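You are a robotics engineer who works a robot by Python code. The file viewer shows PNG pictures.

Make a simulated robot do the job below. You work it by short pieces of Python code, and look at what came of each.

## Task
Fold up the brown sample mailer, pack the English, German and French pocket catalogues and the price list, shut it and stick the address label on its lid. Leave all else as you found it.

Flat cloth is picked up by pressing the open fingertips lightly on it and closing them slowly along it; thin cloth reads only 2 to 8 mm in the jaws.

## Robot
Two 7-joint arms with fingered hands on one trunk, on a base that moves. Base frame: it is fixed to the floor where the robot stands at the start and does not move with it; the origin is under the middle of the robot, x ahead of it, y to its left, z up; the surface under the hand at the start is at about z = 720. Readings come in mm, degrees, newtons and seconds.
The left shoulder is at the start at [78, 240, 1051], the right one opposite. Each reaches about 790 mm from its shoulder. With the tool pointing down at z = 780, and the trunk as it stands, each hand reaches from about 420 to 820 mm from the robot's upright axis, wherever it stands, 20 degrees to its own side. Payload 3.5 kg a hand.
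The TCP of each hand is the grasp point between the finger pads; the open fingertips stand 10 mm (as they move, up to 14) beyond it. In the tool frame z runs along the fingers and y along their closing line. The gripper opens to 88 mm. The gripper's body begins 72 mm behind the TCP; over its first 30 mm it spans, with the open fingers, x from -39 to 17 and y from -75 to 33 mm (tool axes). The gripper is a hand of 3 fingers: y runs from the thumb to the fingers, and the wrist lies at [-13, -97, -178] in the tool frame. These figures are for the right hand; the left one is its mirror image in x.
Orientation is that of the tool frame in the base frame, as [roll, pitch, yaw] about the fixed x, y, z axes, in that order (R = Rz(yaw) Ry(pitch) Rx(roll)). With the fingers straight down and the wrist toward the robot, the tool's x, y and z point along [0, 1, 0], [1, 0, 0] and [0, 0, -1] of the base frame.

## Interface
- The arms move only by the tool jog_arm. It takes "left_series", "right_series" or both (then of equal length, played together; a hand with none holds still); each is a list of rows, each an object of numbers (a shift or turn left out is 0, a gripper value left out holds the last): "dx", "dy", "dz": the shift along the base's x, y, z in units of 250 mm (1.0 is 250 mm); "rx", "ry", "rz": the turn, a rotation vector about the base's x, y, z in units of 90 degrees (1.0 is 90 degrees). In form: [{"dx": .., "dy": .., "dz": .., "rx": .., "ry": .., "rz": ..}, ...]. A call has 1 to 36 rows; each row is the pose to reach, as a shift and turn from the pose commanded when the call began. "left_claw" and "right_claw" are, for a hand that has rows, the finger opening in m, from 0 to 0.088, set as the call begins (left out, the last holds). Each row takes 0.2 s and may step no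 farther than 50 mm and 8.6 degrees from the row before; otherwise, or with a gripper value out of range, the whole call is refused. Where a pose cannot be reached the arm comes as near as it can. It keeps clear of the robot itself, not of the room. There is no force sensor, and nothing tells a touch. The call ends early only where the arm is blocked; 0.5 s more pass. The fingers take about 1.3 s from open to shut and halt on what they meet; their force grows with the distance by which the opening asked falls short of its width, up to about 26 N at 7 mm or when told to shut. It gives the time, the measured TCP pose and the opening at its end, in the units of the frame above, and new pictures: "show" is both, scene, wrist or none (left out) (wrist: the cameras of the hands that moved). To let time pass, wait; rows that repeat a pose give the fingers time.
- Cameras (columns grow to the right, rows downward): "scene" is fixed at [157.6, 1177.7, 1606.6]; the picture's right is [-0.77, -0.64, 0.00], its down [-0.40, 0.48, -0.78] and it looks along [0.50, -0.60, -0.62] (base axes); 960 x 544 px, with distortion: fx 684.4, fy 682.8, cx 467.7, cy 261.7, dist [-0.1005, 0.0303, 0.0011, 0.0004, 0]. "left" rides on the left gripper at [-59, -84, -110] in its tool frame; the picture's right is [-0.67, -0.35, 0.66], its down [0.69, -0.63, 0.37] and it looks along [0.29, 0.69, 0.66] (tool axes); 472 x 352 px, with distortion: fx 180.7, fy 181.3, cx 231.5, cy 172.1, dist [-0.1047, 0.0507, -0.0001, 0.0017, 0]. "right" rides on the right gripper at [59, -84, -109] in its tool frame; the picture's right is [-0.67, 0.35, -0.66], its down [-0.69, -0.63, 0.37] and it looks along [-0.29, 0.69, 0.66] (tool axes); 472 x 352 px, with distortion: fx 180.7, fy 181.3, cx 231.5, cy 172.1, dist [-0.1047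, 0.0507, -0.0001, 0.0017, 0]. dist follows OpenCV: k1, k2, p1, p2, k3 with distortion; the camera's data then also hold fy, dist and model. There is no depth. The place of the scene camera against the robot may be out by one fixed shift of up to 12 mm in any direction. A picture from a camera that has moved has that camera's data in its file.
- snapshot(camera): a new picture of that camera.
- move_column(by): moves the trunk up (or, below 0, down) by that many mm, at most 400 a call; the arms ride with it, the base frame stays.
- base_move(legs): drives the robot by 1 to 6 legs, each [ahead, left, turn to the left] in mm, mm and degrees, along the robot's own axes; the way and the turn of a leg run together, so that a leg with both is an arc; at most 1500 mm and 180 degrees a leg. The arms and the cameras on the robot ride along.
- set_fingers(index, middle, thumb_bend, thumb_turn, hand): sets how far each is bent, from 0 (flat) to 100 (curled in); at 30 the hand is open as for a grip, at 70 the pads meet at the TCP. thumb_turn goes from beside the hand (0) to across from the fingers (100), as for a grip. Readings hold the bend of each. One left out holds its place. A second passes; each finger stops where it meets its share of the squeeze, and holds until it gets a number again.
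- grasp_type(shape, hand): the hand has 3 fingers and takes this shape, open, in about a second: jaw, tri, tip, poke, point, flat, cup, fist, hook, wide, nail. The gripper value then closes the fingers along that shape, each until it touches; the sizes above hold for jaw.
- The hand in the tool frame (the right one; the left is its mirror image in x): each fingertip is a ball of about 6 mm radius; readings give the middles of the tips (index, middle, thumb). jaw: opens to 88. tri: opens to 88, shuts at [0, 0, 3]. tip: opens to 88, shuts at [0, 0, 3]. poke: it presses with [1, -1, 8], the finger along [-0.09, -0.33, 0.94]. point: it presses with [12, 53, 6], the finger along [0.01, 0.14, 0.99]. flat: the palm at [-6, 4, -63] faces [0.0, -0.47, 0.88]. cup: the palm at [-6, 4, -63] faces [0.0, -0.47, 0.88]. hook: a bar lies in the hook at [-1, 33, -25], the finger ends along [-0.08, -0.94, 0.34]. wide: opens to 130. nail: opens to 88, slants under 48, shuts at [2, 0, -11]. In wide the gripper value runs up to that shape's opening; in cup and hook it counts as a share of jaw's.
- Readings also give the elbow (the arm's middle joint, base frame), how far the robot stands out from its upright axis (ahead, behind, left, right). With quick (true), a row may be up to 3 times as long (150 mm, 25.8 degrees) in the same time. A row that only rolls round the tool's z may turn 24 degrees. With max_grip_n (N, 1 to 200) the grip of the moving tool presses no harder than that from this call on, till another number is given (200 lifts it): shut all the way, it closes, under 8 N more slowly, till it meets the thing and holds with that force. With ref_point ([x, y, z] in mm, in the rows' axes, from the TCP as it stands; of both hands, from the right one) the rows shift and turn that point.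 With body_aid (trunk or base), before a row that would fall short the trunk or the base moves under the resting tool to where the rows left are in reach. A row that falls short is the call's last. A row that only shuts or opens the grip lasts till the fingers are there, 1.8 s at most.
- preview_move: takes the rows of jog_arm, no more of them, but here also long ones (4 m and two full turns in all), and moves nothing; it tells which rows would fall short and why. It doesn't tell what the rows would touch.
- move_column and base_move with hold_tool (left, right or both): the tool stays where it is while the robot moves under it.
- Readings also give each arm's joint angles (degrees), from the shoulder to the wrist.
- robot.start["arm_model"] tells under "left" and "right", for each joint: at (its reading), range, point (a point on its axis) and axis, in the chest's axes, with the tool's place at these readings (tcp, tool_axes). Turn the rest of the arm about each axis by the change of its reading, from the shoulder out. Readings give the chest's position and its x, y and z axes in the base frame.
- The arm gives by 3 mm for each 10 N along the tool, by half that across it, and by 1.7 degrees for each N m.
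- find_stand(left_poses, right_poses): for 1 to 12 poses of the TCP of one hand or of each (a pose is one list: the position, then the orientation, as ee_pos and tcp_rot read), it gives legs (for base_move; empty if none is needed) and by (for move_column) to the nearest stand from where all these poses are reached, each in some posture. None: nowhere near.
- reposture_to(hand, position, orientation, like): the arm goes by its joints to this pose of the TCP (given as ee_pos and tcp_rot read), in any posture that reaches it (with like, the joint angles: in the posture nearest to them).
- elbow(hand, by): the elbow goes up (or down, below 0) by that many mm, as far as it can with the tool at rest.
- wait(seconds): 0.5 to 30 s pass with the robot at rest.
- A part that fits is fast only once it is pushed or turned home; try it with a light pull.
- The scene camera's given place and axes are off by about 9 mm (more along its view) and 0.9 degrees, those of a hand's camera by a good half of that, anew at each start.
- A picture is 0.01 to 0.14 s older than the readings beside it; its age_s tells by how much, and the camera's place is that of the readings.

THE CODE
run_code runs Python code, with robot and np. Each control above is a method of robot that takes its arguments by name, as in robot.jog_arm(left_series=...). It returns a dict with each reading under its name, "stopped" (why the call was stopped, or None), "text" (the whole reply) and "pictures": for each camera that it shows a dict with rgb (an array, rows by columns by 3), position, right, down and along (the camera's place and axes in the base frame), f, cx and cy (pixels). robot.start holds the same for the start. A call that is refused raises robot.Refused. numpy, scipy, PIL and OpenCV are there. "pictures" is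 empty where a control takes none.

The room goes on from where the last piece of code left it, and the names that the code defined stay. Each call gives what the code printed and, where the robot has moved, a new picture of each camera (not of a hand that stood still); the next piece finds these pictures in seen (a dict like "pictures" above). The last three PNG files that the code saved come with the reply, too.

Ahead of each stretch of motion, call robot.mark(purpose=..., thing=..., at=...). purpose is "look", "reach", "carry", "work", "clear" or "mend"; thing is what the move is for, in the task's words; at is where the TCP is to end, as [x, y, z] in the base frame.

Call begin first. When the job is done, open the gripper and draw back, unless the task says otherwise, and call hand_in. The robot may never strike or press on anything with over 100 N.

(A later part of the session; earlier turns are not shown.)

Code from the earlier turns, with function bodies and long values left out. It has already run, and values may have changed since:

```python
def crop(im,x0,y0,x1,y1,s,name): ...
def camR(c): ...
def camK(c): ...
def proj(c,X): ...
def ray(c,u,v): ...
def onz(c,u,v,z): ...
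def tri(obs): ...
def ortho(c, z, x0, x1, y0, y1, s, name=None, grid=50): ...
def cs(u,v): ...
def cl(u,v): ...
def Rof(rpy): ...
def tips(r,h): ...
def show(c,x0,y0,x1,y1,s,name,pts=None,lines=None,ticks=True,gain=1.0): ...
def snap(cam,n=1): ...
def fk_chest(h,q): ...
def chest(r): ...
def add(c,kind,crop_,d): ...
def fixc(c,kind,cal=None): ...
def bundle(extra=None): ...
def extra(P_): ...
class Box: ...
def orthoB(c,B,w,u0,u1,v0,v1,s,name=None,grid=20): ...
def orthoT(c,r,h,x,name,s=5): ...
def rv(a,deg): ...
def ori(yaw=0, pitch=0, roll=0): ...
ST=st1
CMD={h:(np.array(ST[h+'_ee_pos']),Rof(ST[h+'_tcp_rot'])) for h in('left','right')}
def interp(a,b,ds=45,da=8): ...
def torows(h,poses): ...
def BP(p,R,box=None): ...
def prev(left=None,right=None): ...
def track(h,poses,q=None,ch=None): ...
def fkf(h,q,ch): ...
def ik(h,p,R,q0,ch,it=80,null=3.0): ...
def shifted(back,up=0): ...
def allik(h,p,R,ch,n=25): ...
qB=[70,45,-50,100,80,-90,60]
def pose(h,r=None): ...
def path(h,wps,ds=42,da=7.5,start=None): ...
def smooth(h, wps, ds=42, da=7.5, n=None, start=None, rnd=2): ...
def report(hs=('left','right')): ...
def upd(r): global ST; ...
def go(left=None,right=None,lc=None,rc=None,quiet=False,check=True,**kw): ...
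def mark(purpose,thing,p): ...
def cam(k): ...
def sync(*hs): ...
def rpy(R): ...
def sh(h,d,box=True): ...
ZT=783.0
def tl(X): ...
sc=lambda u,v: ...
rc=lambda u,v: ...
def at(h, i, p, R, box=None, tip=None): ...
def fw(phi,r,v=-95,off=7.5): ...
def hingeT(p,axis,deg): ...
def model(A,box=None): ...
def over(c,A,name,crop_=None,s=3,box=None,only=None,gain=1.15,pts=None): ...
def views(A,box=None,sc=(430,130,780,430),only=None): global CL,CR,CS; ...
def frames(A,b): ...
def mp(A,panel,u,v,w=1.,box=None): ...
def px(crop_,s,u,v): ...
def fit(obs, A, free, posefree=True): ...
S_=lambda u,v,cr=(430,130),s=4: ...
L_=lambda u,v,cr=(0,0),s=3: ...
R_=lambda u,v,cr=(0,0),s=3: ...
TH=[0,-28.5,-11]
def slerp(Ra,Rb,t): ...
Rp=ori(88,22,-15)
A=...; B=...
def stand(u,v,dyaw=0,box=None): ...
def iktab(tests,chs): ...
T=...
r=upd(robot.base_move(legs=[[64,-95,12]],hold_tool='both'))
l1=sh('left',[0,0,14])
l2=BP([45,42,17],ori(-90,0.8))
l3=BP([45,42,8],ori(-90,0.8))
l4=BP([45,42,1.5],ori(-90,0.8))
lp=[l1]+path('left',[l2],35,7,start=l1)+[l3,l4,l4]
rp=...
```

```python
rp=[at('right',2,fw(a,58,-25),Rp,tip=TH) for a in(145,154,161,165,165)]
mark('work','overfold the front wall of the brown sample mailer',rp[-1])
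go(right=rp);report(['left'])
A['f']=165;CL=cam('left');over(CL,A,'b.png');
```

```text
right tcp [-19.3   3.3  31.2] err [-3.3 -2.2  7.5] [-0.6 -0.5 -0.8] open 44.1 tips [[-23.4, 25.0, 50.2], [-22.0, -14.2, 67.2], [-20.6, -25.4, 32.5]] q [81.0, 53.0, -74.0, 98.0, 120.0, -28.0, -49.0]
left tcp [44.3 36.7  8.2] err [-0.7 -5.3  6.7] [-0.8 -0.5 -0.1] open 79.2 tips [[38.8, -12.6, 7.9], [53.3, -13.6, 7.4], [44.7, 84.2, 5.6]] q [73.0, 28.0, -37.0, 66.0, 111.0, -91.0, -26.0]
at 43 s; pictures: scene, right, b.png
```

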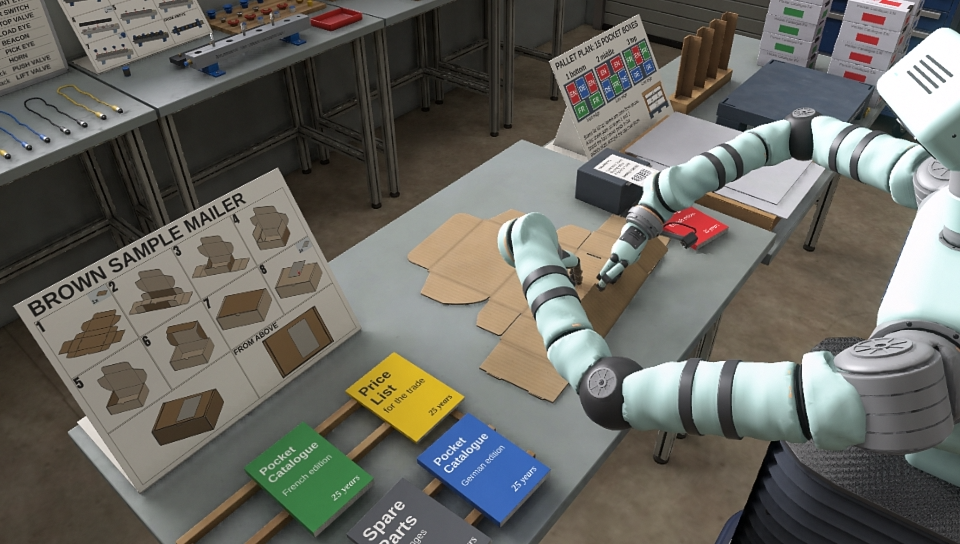

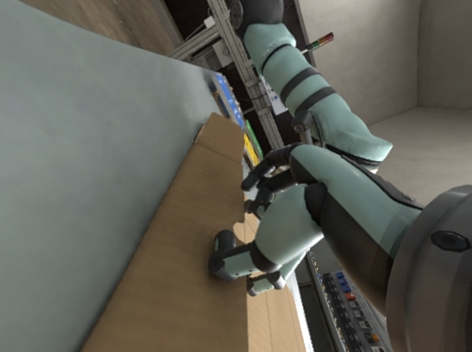

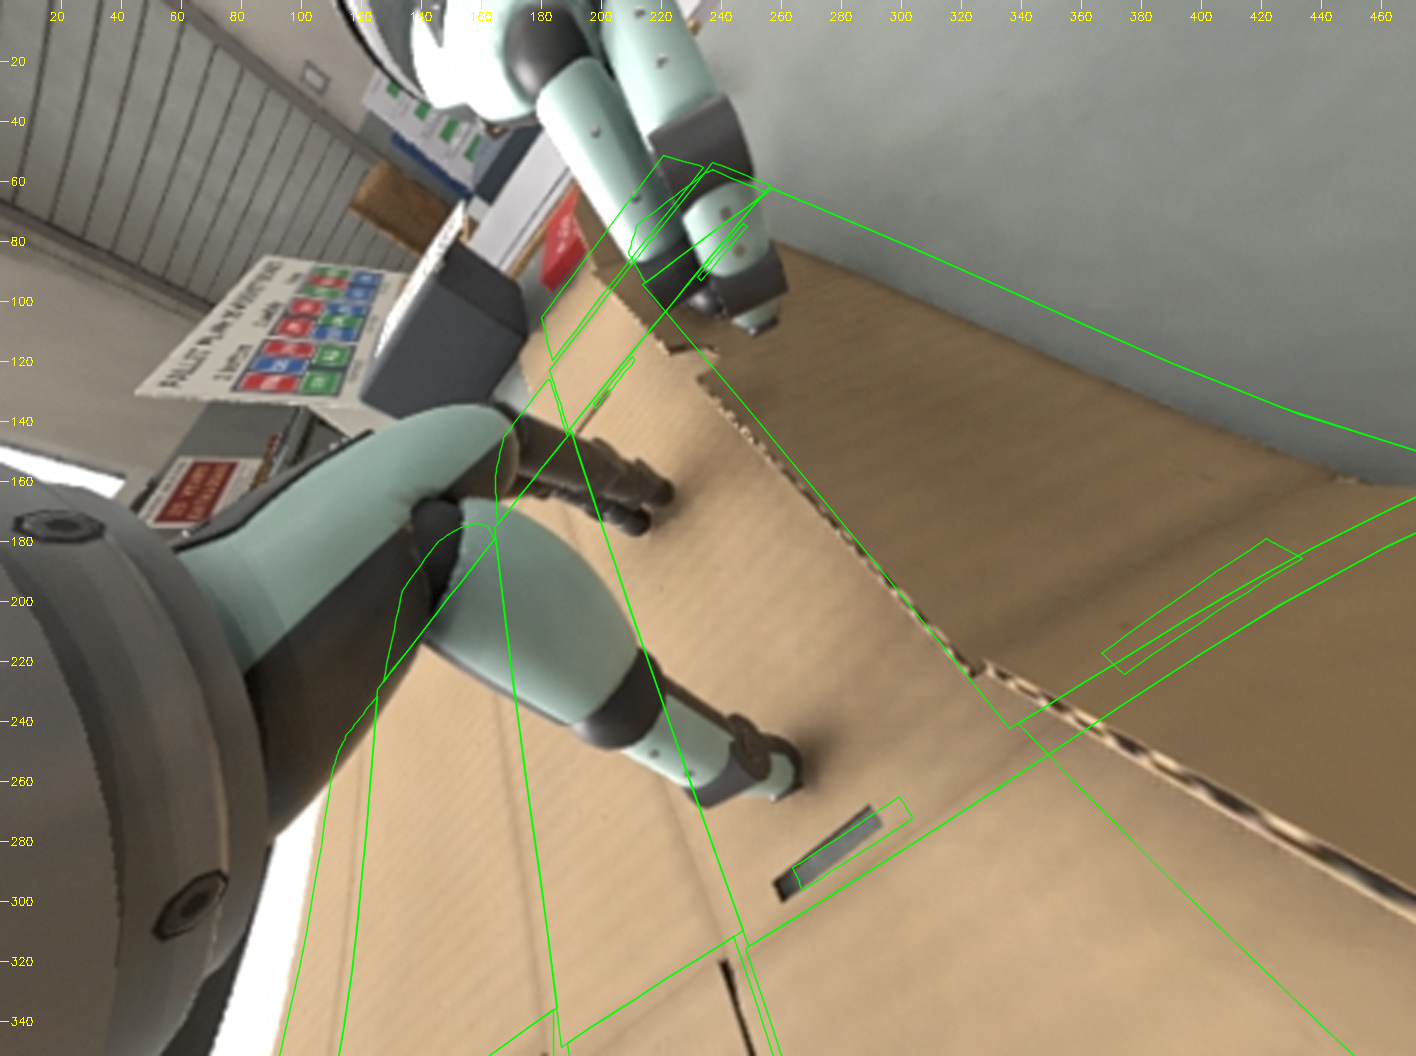

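```python
CS=cam('scene');CR=cam('right')
A,B=fit([(*L_(828,853),'base',(37.7,104.2)),(*L_(721,961),'base',(74,107)),(*L_(975,675),'f',(-139.5,107)),(*L_(700,377),'f',(-139.5,11)),(*L_(1340,478),'base',(-72,107)),(*L_(900,292),'base',(-72,107),(-72,-107)),(CS,(408,257),'base',(335,90))],dict(f=147),['f'])
rp=[at('right',2,fw(a,57,v),Rp,tip=TH) for a,v in((148,-26),(135,-27),(120,-30),(105,-34),(90,-40),(76,-48),(64,-56),(54,-64))]
mark('clear','front wall of the brown sample mailer',rp[-1])
go(right=rp);report(['left'])
A['f']=75;views(A,sc=(390,130,740,430))
```

```text
shift [12.  -1.5  3.5] pose [590.9 339.7 783. ] 6.1 {'f': np.float64(145.4)} res [0.9 0.5 0.1 0.8 1.9 2.2 1.6]
right tcp [-110.3  -34.2   43.1] err [-0.7 -0.8 -0.1] [ 0.1 -0.  -0. ] open 44.2 tips [[-114.6, -12.8, 62.4], [-112.5, -52.2, 78.9], [-111.5, -65.6, 42.5]] q [75.0, 67.0, -72.0, 118.0, 119.0, -26.0, -51.0]
left tcp [36.5 37.6  8. ] err [ 0.8 -4.3  6.5] [-0.8 -0.2  0.1] open 78.2 tips [[28.2, -11.3, 7.8], [42.6, -13.2, 7.1], [37.8, 84.4, 6.8]] q [73.0, 28.0, -37.0, 66.0, 110.0, -91.0, -25.0]
at 48 s; pictures: scene, right, a.png, b.png, c.png
```

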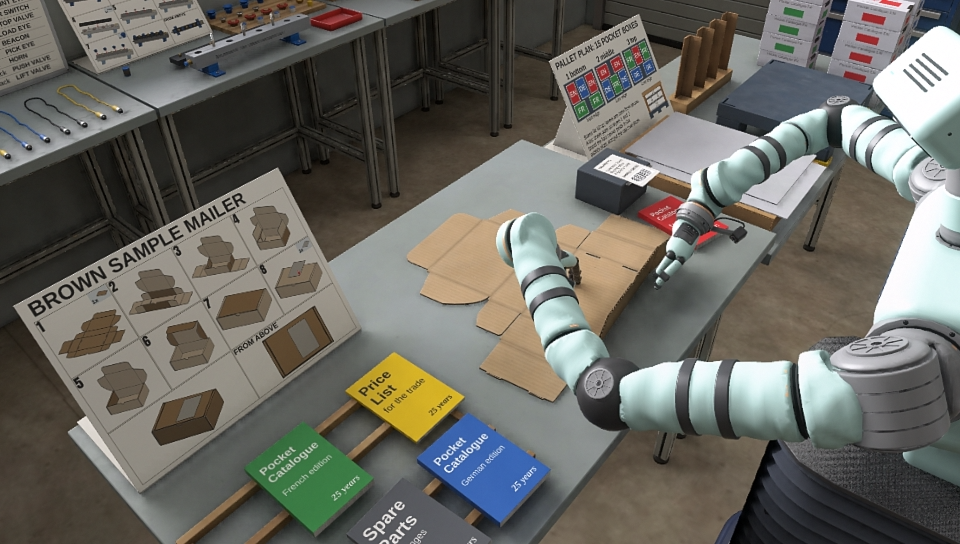

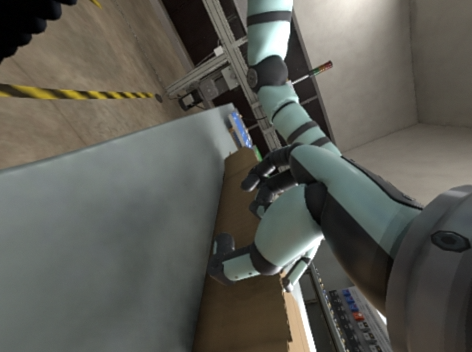

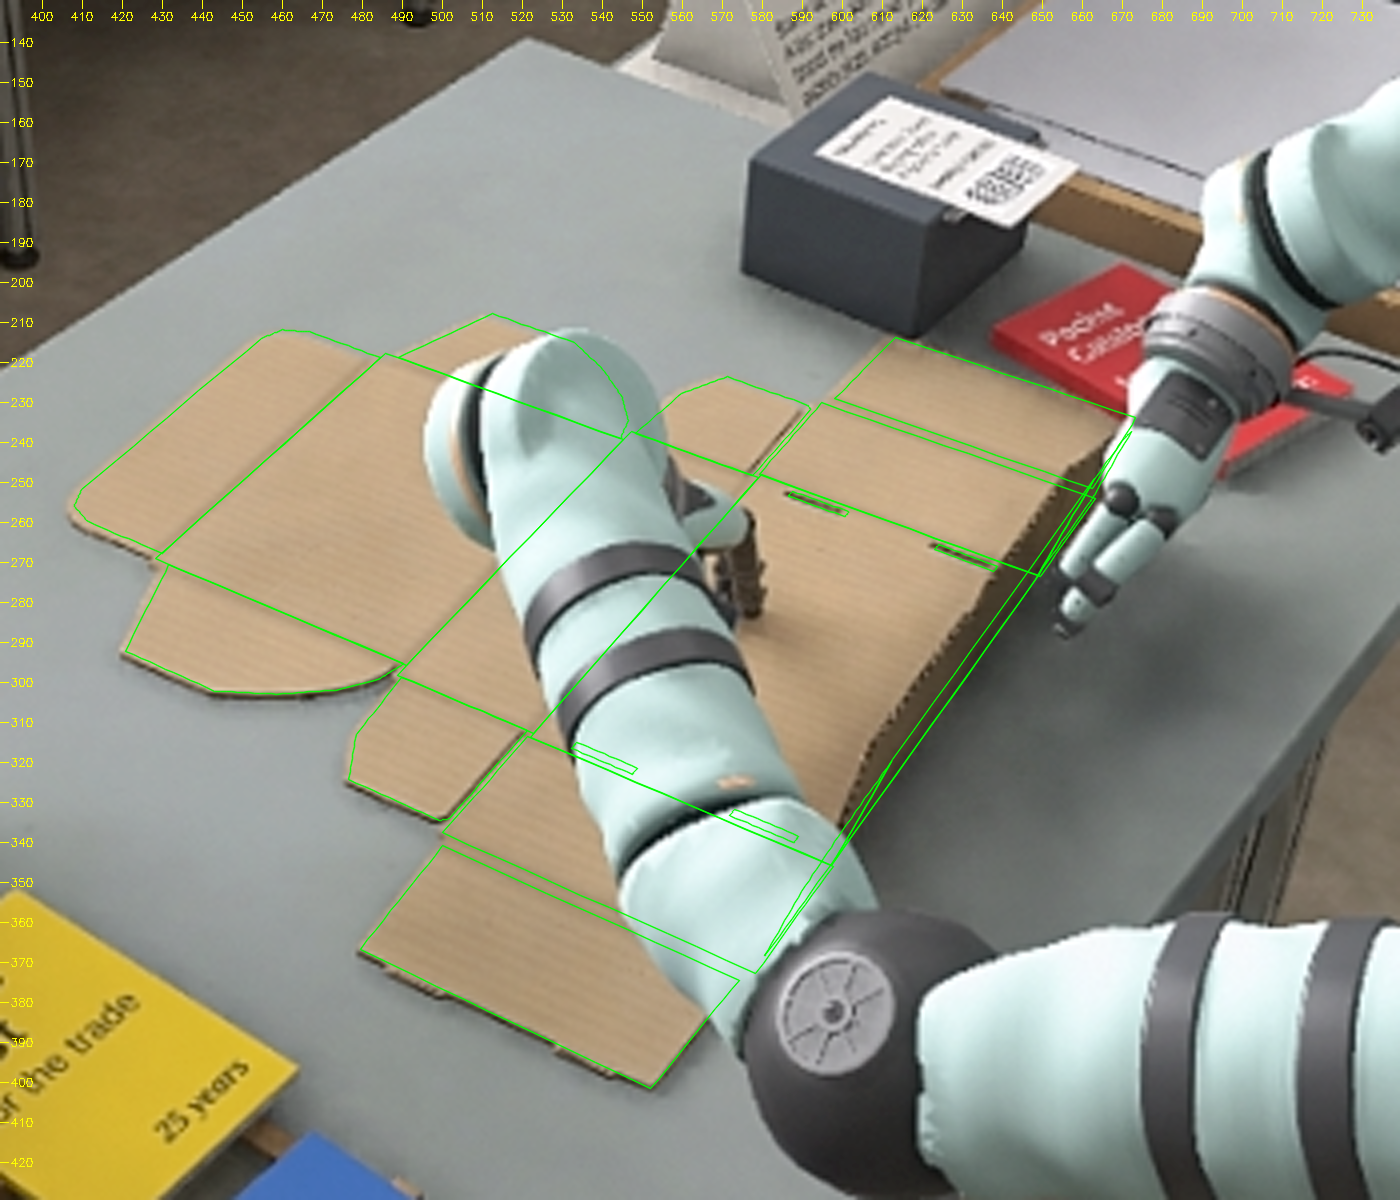

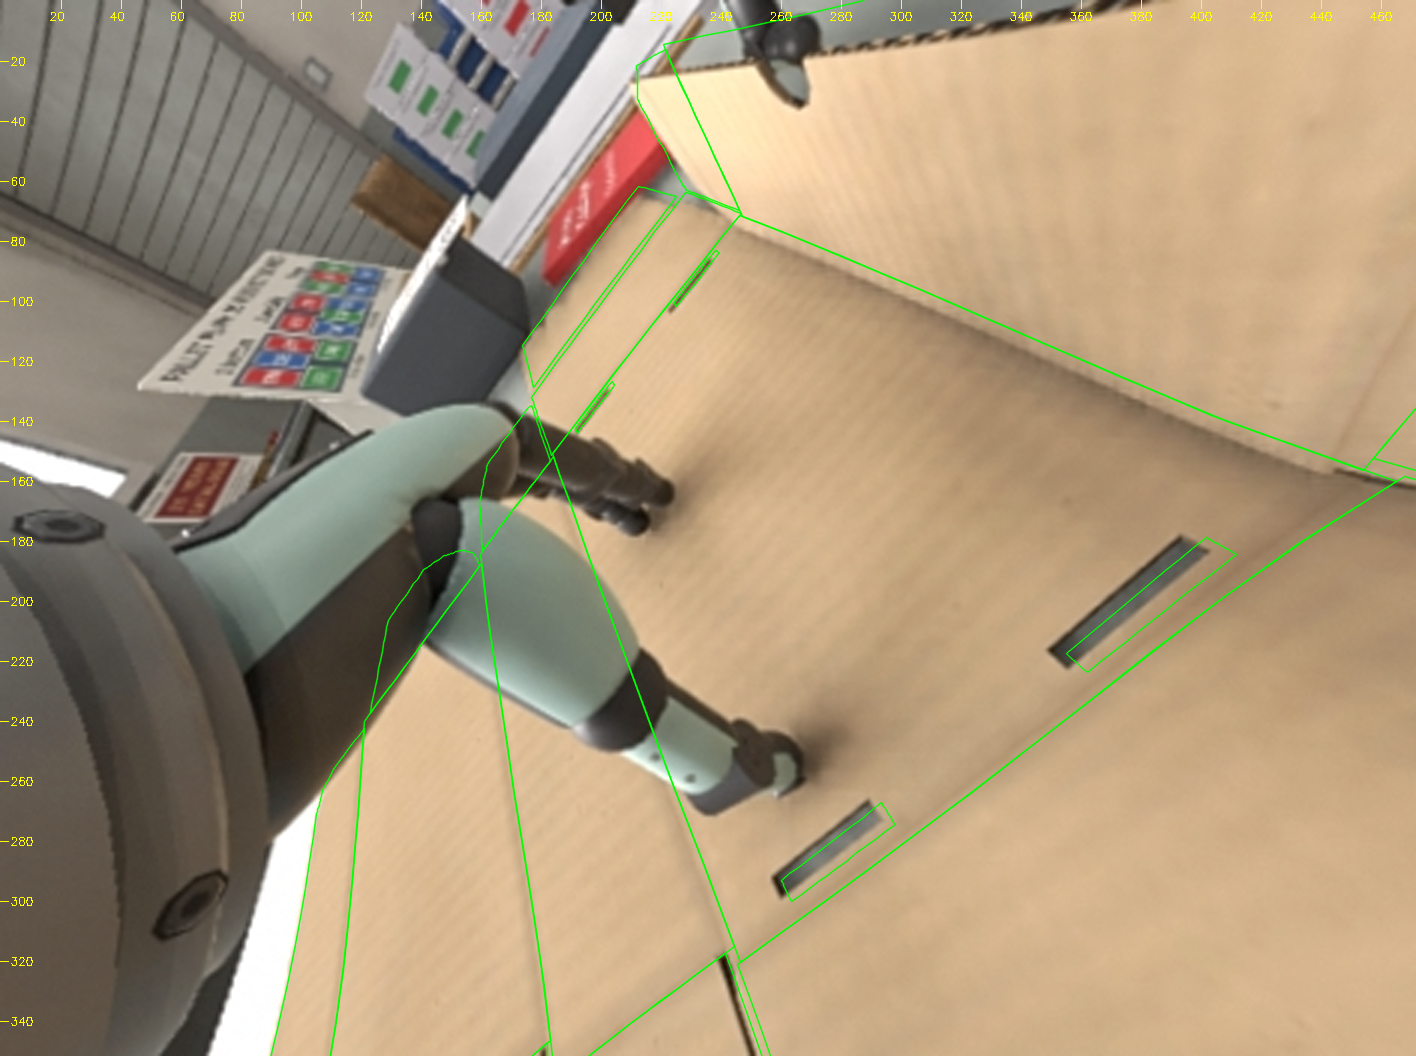

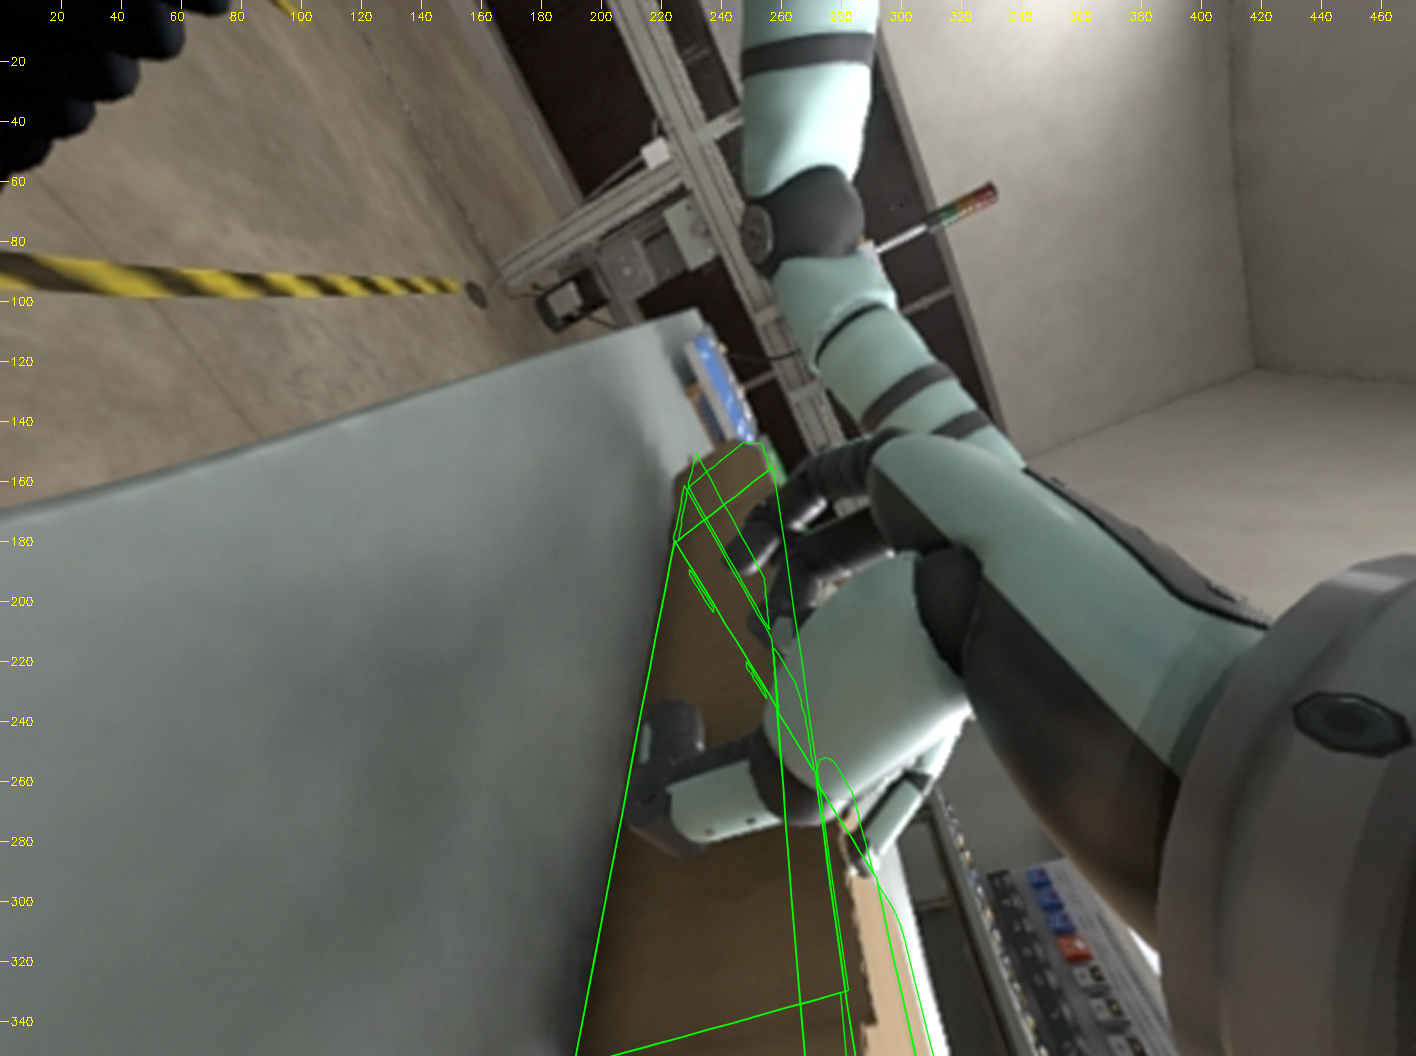

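```python
cr=(390,130)
A,B=fit([(*S_(349,779,cr),'base',(122,174)),(*S_(122,652,cr),'base',(251,159)),(*S_(358,951,cr),'base',(65,252.5)),(*S_(650,1085,cr),'base',(-65,252.5)),(*S_(815,501,cr),'base',(37.7,-104.2)),(*S_(963,557,cr),'base',(-37.7,-104.2)),(*S_(895,339,cr),'base',(65,-252.5)),
 (*L_(1128,602),'base',(-37.7,104.2)),(*L_(829,849),'base',(37.7,104.2)),(*L_(1000,26),'f',(-139.5,11),(-139.5,107)),(*S_(1067,467,cr),'f',(-139.5,-107)),(*S_(920,680,cr),'f',(-139.5,11),(-139.5,107)),(*R_(860,1022),'f',(-139.5,-107))],dict(f=83),['f'])
for n,uv in dict(FL=(992,326),FR=(1122,264),NR=(1354,386),NL=(1225,460)).items(): print(n,onz(CS,*px(cr,4,*uv),795).round(1))
# table front edge
for uv in((1400,625),(1250,815)): print(onz(CS,*px(cr,4,*uv),783).round(1))
for uv in((5,510),(400,398),(690,312)): print(onz(CR,*px((0,0),3,*uv),783).round(1))
print(ST['robot x, y, heading'])
Bt=Box(432,365,0,ZT)
Bsave=B;B=Bt
T=[('right',[-75,-30,50],ori(0)),('right',[-75,-30,115],ori(0)),('right',[-20,0,10],ori(90,0,-25)),('left',[135,168,-5],ori(-70,0)),('left',[150,170,-5],ori(-80,0)),('left',[80,170,60],ori(-85,-10)),('left',[-80,240,20],ori(-90,0)),('left',[-80,305,-45],ori(-75,25)),('left',[-20,90,75],ori(-90,46)),('left',[-10,107,30],ori(-90,0))]
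iktab(T,[stand(-500,0),stand(-530,0)]);B=Bsave
```

```text
shift [0.8 0.  0.2] pose [591.8 339.7 783. ] 6.3 {'f': np.float64(83.3)} res [0.9 0.9 1.2 0.6 0.6 0.7 2.5 1.9 1.2 0.7 1.9 1.5 3.7]
FL [641.5  70.6 795. ]
FR [616.2 -24.6 795. ]
NR [474.2   3.1 795. ]
NL [498.1 101.  795. ]
[386.3 149.5 783. ]
[387.  306.3 783. ]
[393.5 226.4 783. ]
[393.5 307.1 783. ]
[394.3 935.6 783. ]
[14.3, 319.0, 2.2]
right [-75, -30, 50]   | [ 105   43  -90  133   86 -110  153] e0 el1089  | [ 100   44  -85  128   84 -110  144] e0 el1068
right [-75, -30, 115]   | [ 120   47  -91  134   96 -102  149] e0 el1170  | [ 115   48  -87  129   95 -103  142] e0 el1149
right [-20, 0, 10]   | [ 67  45 -59 119  68 -67   6] e0 el933  | [ 68  44 -58 113  72 -65   0] e0 el935
left [135, 168, -5]   | [ 63  40 -29  71 105 -88 -19] e0 el916  | [ 67  33 -22  59 101 -93 -24] e0 el919
left [150, 170, -5]   | [  68   33  -22   58  108 -100  -31] e0 el922  | [  74   25   -8   40   96 -105  -38] e0 el940
left [80, 170, 60]   | [ 75  53 -47  85 123 -95 -14] e0 el994  | [  77   47  -43   74  122 -101  -17] e0 el986
left [-80, 240, 20]   | [ 37  77 -27 119 127 -77 -30] e0 el986  | [ 43  74 -30 112 128 -80 -30] e0 el977
left [-80, 305, -45]   | [  7  48   9 102 134 -90 -48] e0 el845  | [ 13  47   7  96 133 -92 -47] e0 el841
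left [-20, 90, 75]   | [ 35  31  -6 102 134 -86 -36] e0 el811  | [ 40  29  -5  95 134 -90 -36] e0 el817
left [-10, 107, 30]   | [ 65  56 -47 107 116 -79 -13] e0 el961  | [ 66  52 -44  99 117 -83 -15] e0 el952
at 48 s; pictures: none, as the robot has not moved
```

```python
mark('reach','front wall of the brown sample mailer',BP([-77,-32,48],ori(0)))
upd(robot.grasp_type(shape='jaw',hand='right'));sync('right')
# the left hand's true command is under its reading; keep CMD, correct the sideways offset seen since the base move
CMD['left']=(CMD['left'][0]+B.R@[0,-4.3,0],CMD['left'][1])
rp=smooth('right',[BP([-112,-40,95],ori(62,10,-6)),BP([-78,-32,98],ori(0))],da=8)
lp=smooth('left',[sh('left',[0,4,50]),BP([25,140,105],ori(-80)),BP([0,235,100],ori(-75))],n=len(rp))
print(len(rp),len(lp))
go(left=lp,right=rp,rc=36)
print(ST['left_elbow'],ST['right_elbow'])
sync()
r=upd(robot.grasp_type(shape='flat',hand='left'));print(r['left_fingertips'],r['left_bend'])
views(A,sc=(350,130,750,430))
```

```text
13 13
left tcp [  0.6 234.5 103. ] err [ 0.6 -0.5  3. ] [-1.  -0.5 -0.2] open 81.5 tips [[7.9, 185.4, 102.3], [21.5, 189.0, 101.3], [-12.3, 283.3, 101.3]] q [60.0, 63.0, -25.0, 96.0, 124.0, -93.0, -6.0]
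right tcp [-77.1 -31.5  98.3] err [0.9 0.5 0.3] [-0.1 -0.1  0. ] open 36.8 tips [[-52.9, -26.7, 96.2], [-52.9, -40.0, 95.4], [-101.2, -31.6, 95.7]] q [111.0, 51.0, -88.0, 122.0, 86.0, -94.0, 126.0]
[295.4, 794.4, 976.7] [419.9, -3.5, 1130.3]
[[-9.5, 77.0, -16.0], [10.6, 87.3, -14.5], [-39.6, 43.3, -36.6]] [3.0, 2.0, 72.0, 21.0]
at 54 s; pictures: scene, right, left, a.png, b.png, c.png
```

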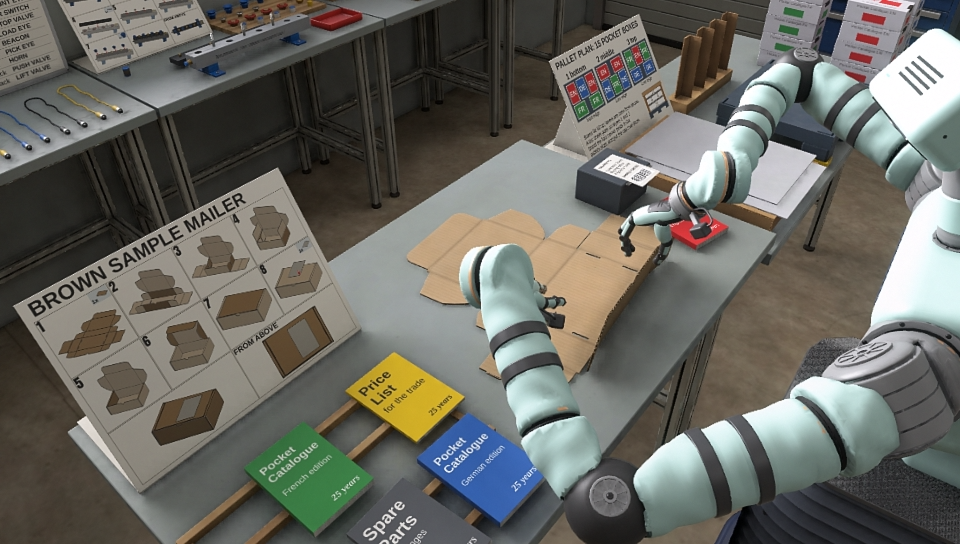

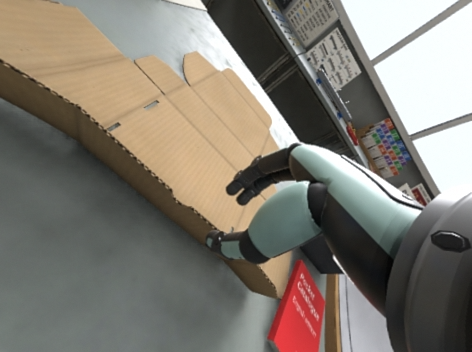

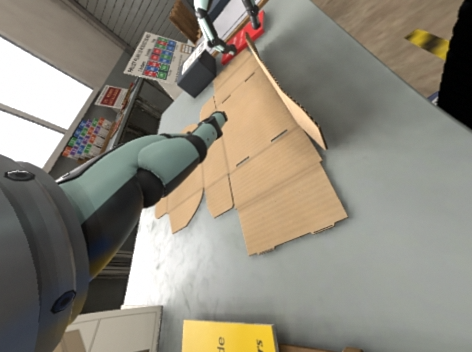

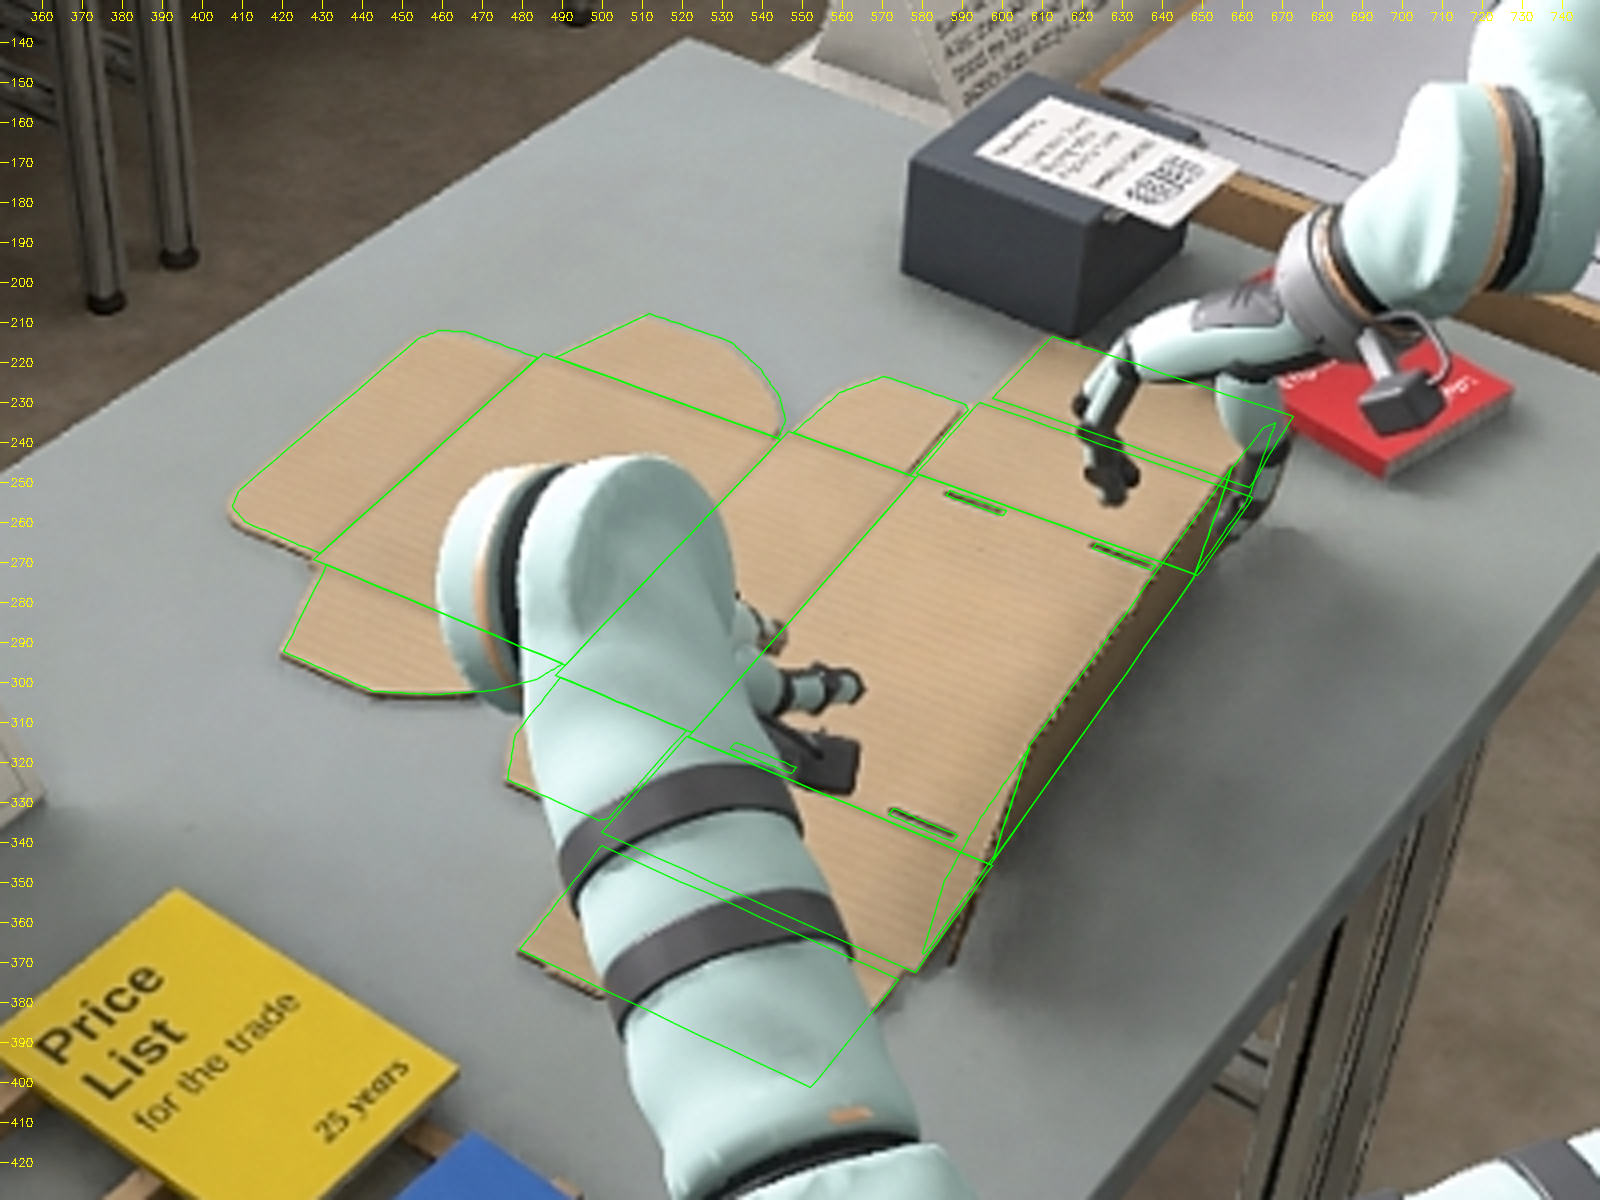

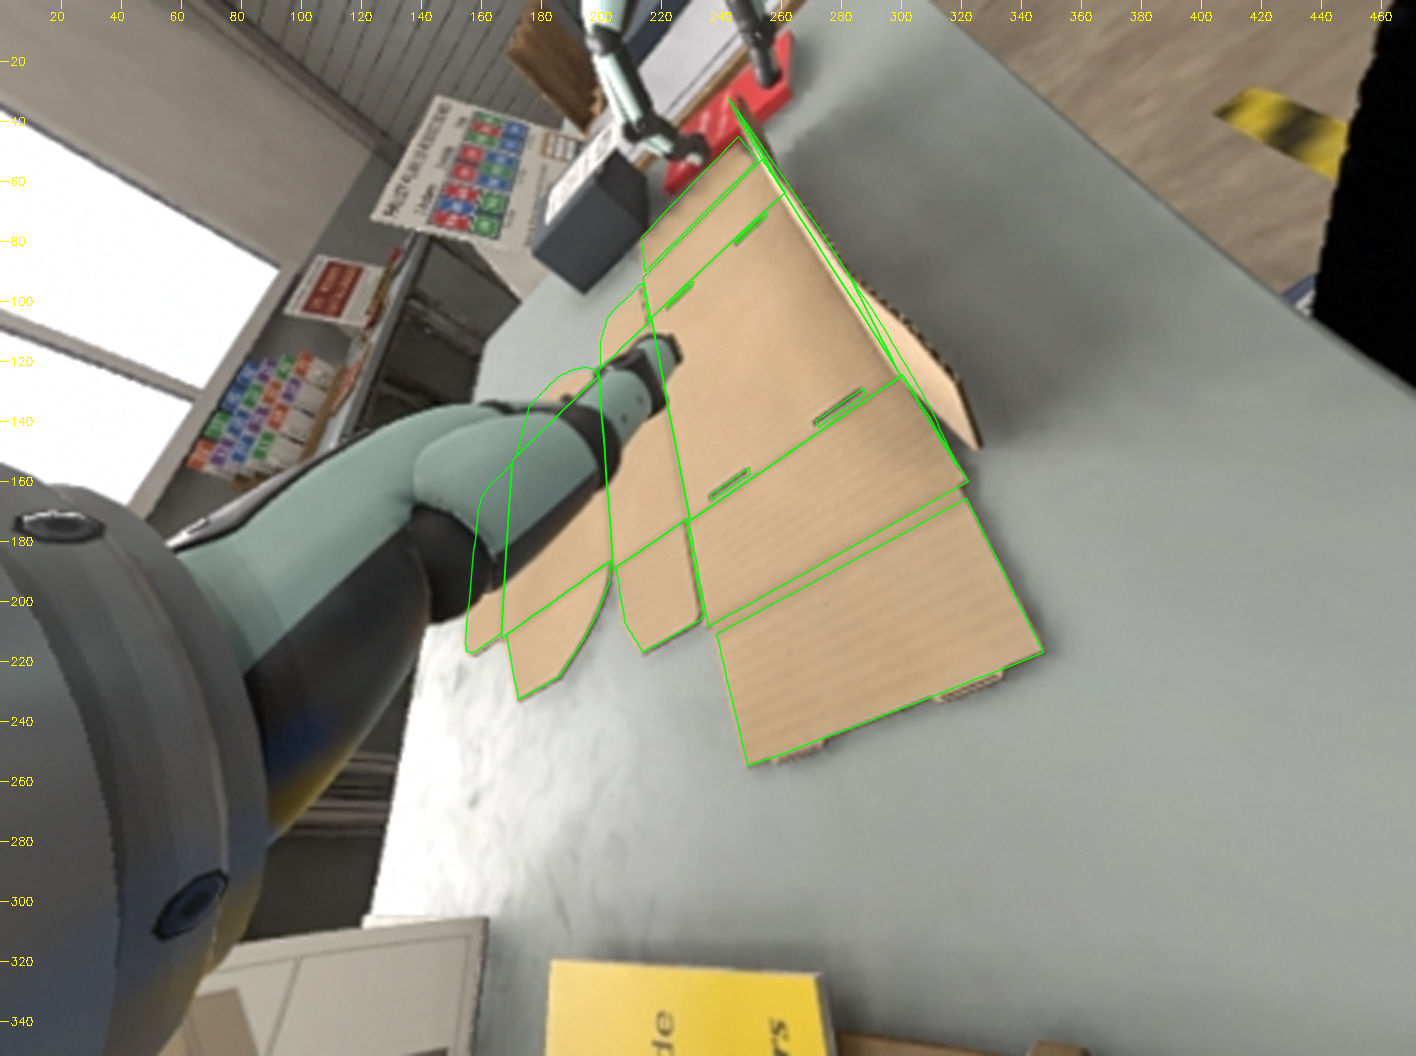

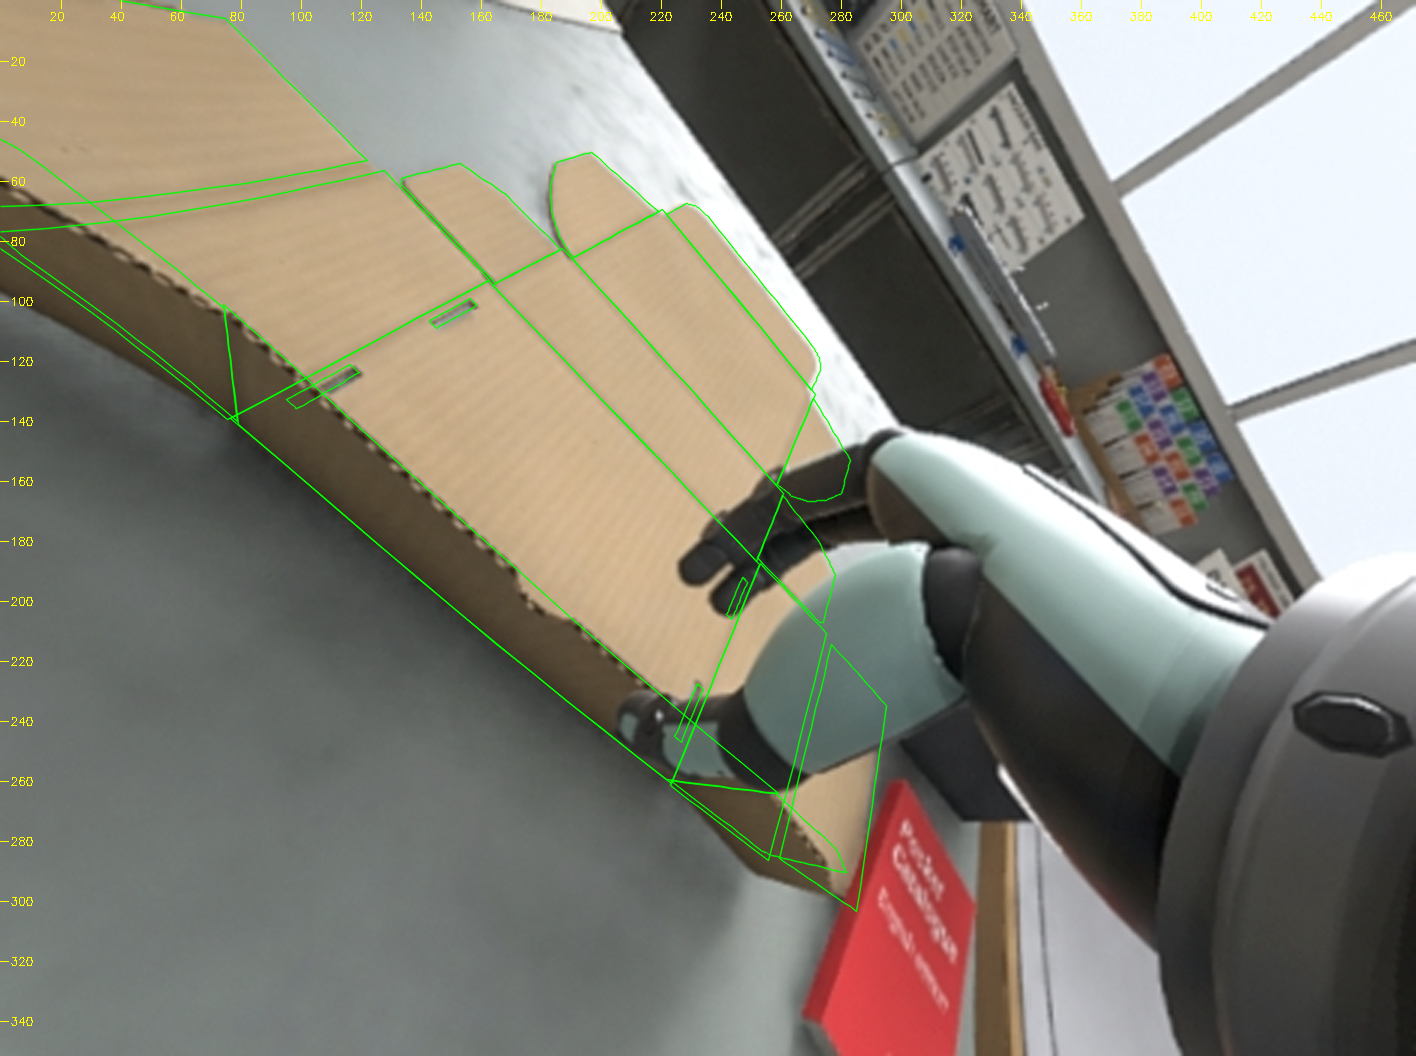

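```python
mark('reach','front wall of the brown sample mailer',BP([-77,-32,47],ori(0)))
go(right=smooth('right',[BP([-77,-32,47],ori(0))],ds=22))
go(right=[CMD['right']],rc=0,max_grip_n=22)
r=upd(robot.set_fingers(hand='left',index=0,middle=0,thumb_bend=15,thumb_turn=20));print(r['left_fingertips'],r['left_bend'])
```

```text
right tcp [-76.8 -32.4  46.7] err [ 0.2 -0.4 -0.3] [-0.2 -0.1  0. ] open 36.8 tips [[-52.6, -27.6, 44.6], [-52.6, -40.9, 43.8], [-102.0, -32.0, 44.8]] q [105.0, 48.0, -90.0, 122.0, 78.0, -92.0, 129.0]
right tcp [-76.7 -32.3  46.6] err [ 0.3 -0.3 -0.4] [-0.1 -0.3  0. ] open 0.1 tips [[-72.1, -27.9, 43.6], [-71.0, -40.6, 44.6], [-82.5, -32.3, 44.8]] q [105.0, 48.0, -90.0, 122.0, 78.0, -92.0, 129.0]
[[-9.9, 81.6, -21.3], [10.4, 88.7, -15.8], [-80.4, -17.5, -38.7]] [0.0, 0.0, 32.0, 19.0]
at 59 s; pictures: scene, right, left
```

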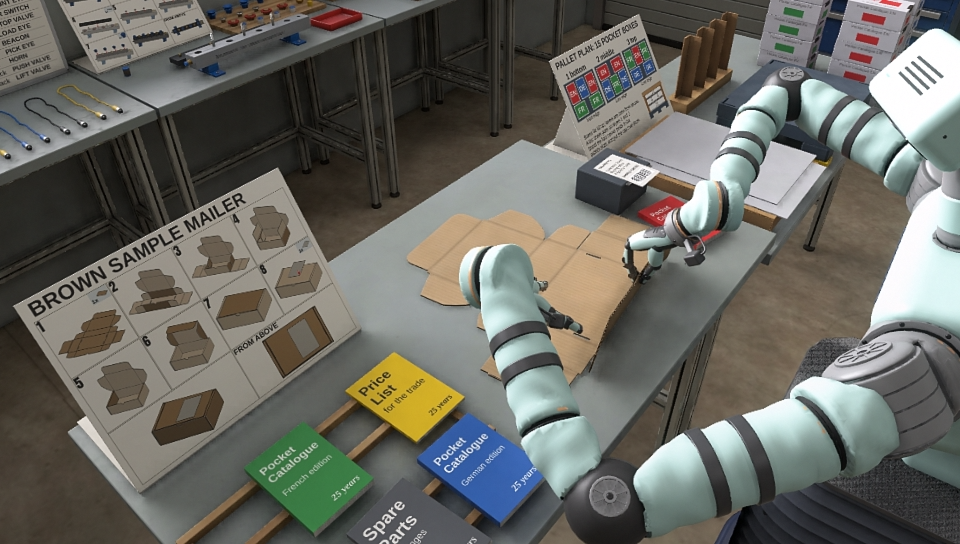

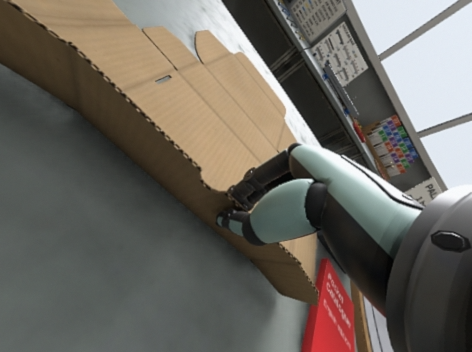

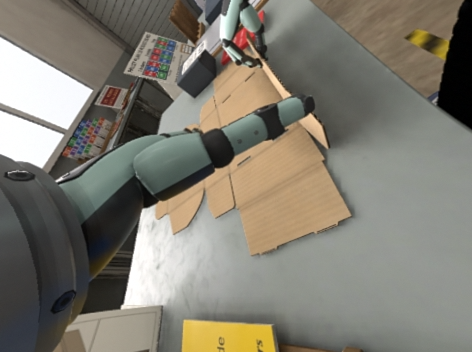

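```python
r=upd(robot.set_fingers(hand='left',thumb_bend=100,thumb_turn=100));print(r['left_fingertips'],r['left_bend'])
p0,Rr0=pose('right');Gloc=(B.L(p0),B.R.T@Rr0)
mark('carry','brown sample mailer',[p0[0]-72,p0[1]+27,p0[2]])
go(right=[sh('right',[0,0,2.5])],quiet=True)
r=upd(robot.base_move(legs=[[0,30,0],[-72,19,-2.2]]));print(r['robot x, y, heading'])
sync()
def boxfrom(h,G):
    p,R=pose(h);Rb=R@G[1].T;yw=np.degrees(np.arctan2(Rb[1,0],Rb[0,0]));o=p-Rof([0,0,yw])@G[0];return Box(o[0],o[1],yw,ZT)
B=boxfrom('right',Gloc);print(B.o,B.yaw);report()
A['feL']=A['feR']=-18
views(A,sc=(400,150,800,450))
```

```text
[[-10.2, 82.1, -20.8], [10.4, 88.7, -15.8], [-28.6, 29.9, -31.6]] [0.0, 0.0, 99.0, 29.0]
[-55.2, 366.3, 0.0]
[517.93074012 365.19815526 783.        ] 3.9941713071886276
left tcp [  1.4 234.5 102.4] err [0. 0. 0.] [0. 0. 0.] open 40.6 tips [[12.7, 152.9, 124.7], [34.4, 151.8, 120.0], [-20.7, 195.5, 141.9]] q [60.0, 63.0, -25.0, 96.0, 124.0, -93.0, -6.0]
right tcp [-76.7 -32.3  48.6] err [0. 0. 0.] [0. 0. 0.] open 0.2 tips [[-72.1, -27.9, 45.6], [-72.6, -39.5, 46.6], [-82.5, -32.4, 46.8]] q [105.0, 48.0, -90.0, 121.0, 78.0, -92.0, 128.0]
at 63 s; pictures: scene, right, left, a.png, b.png, c.png
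```

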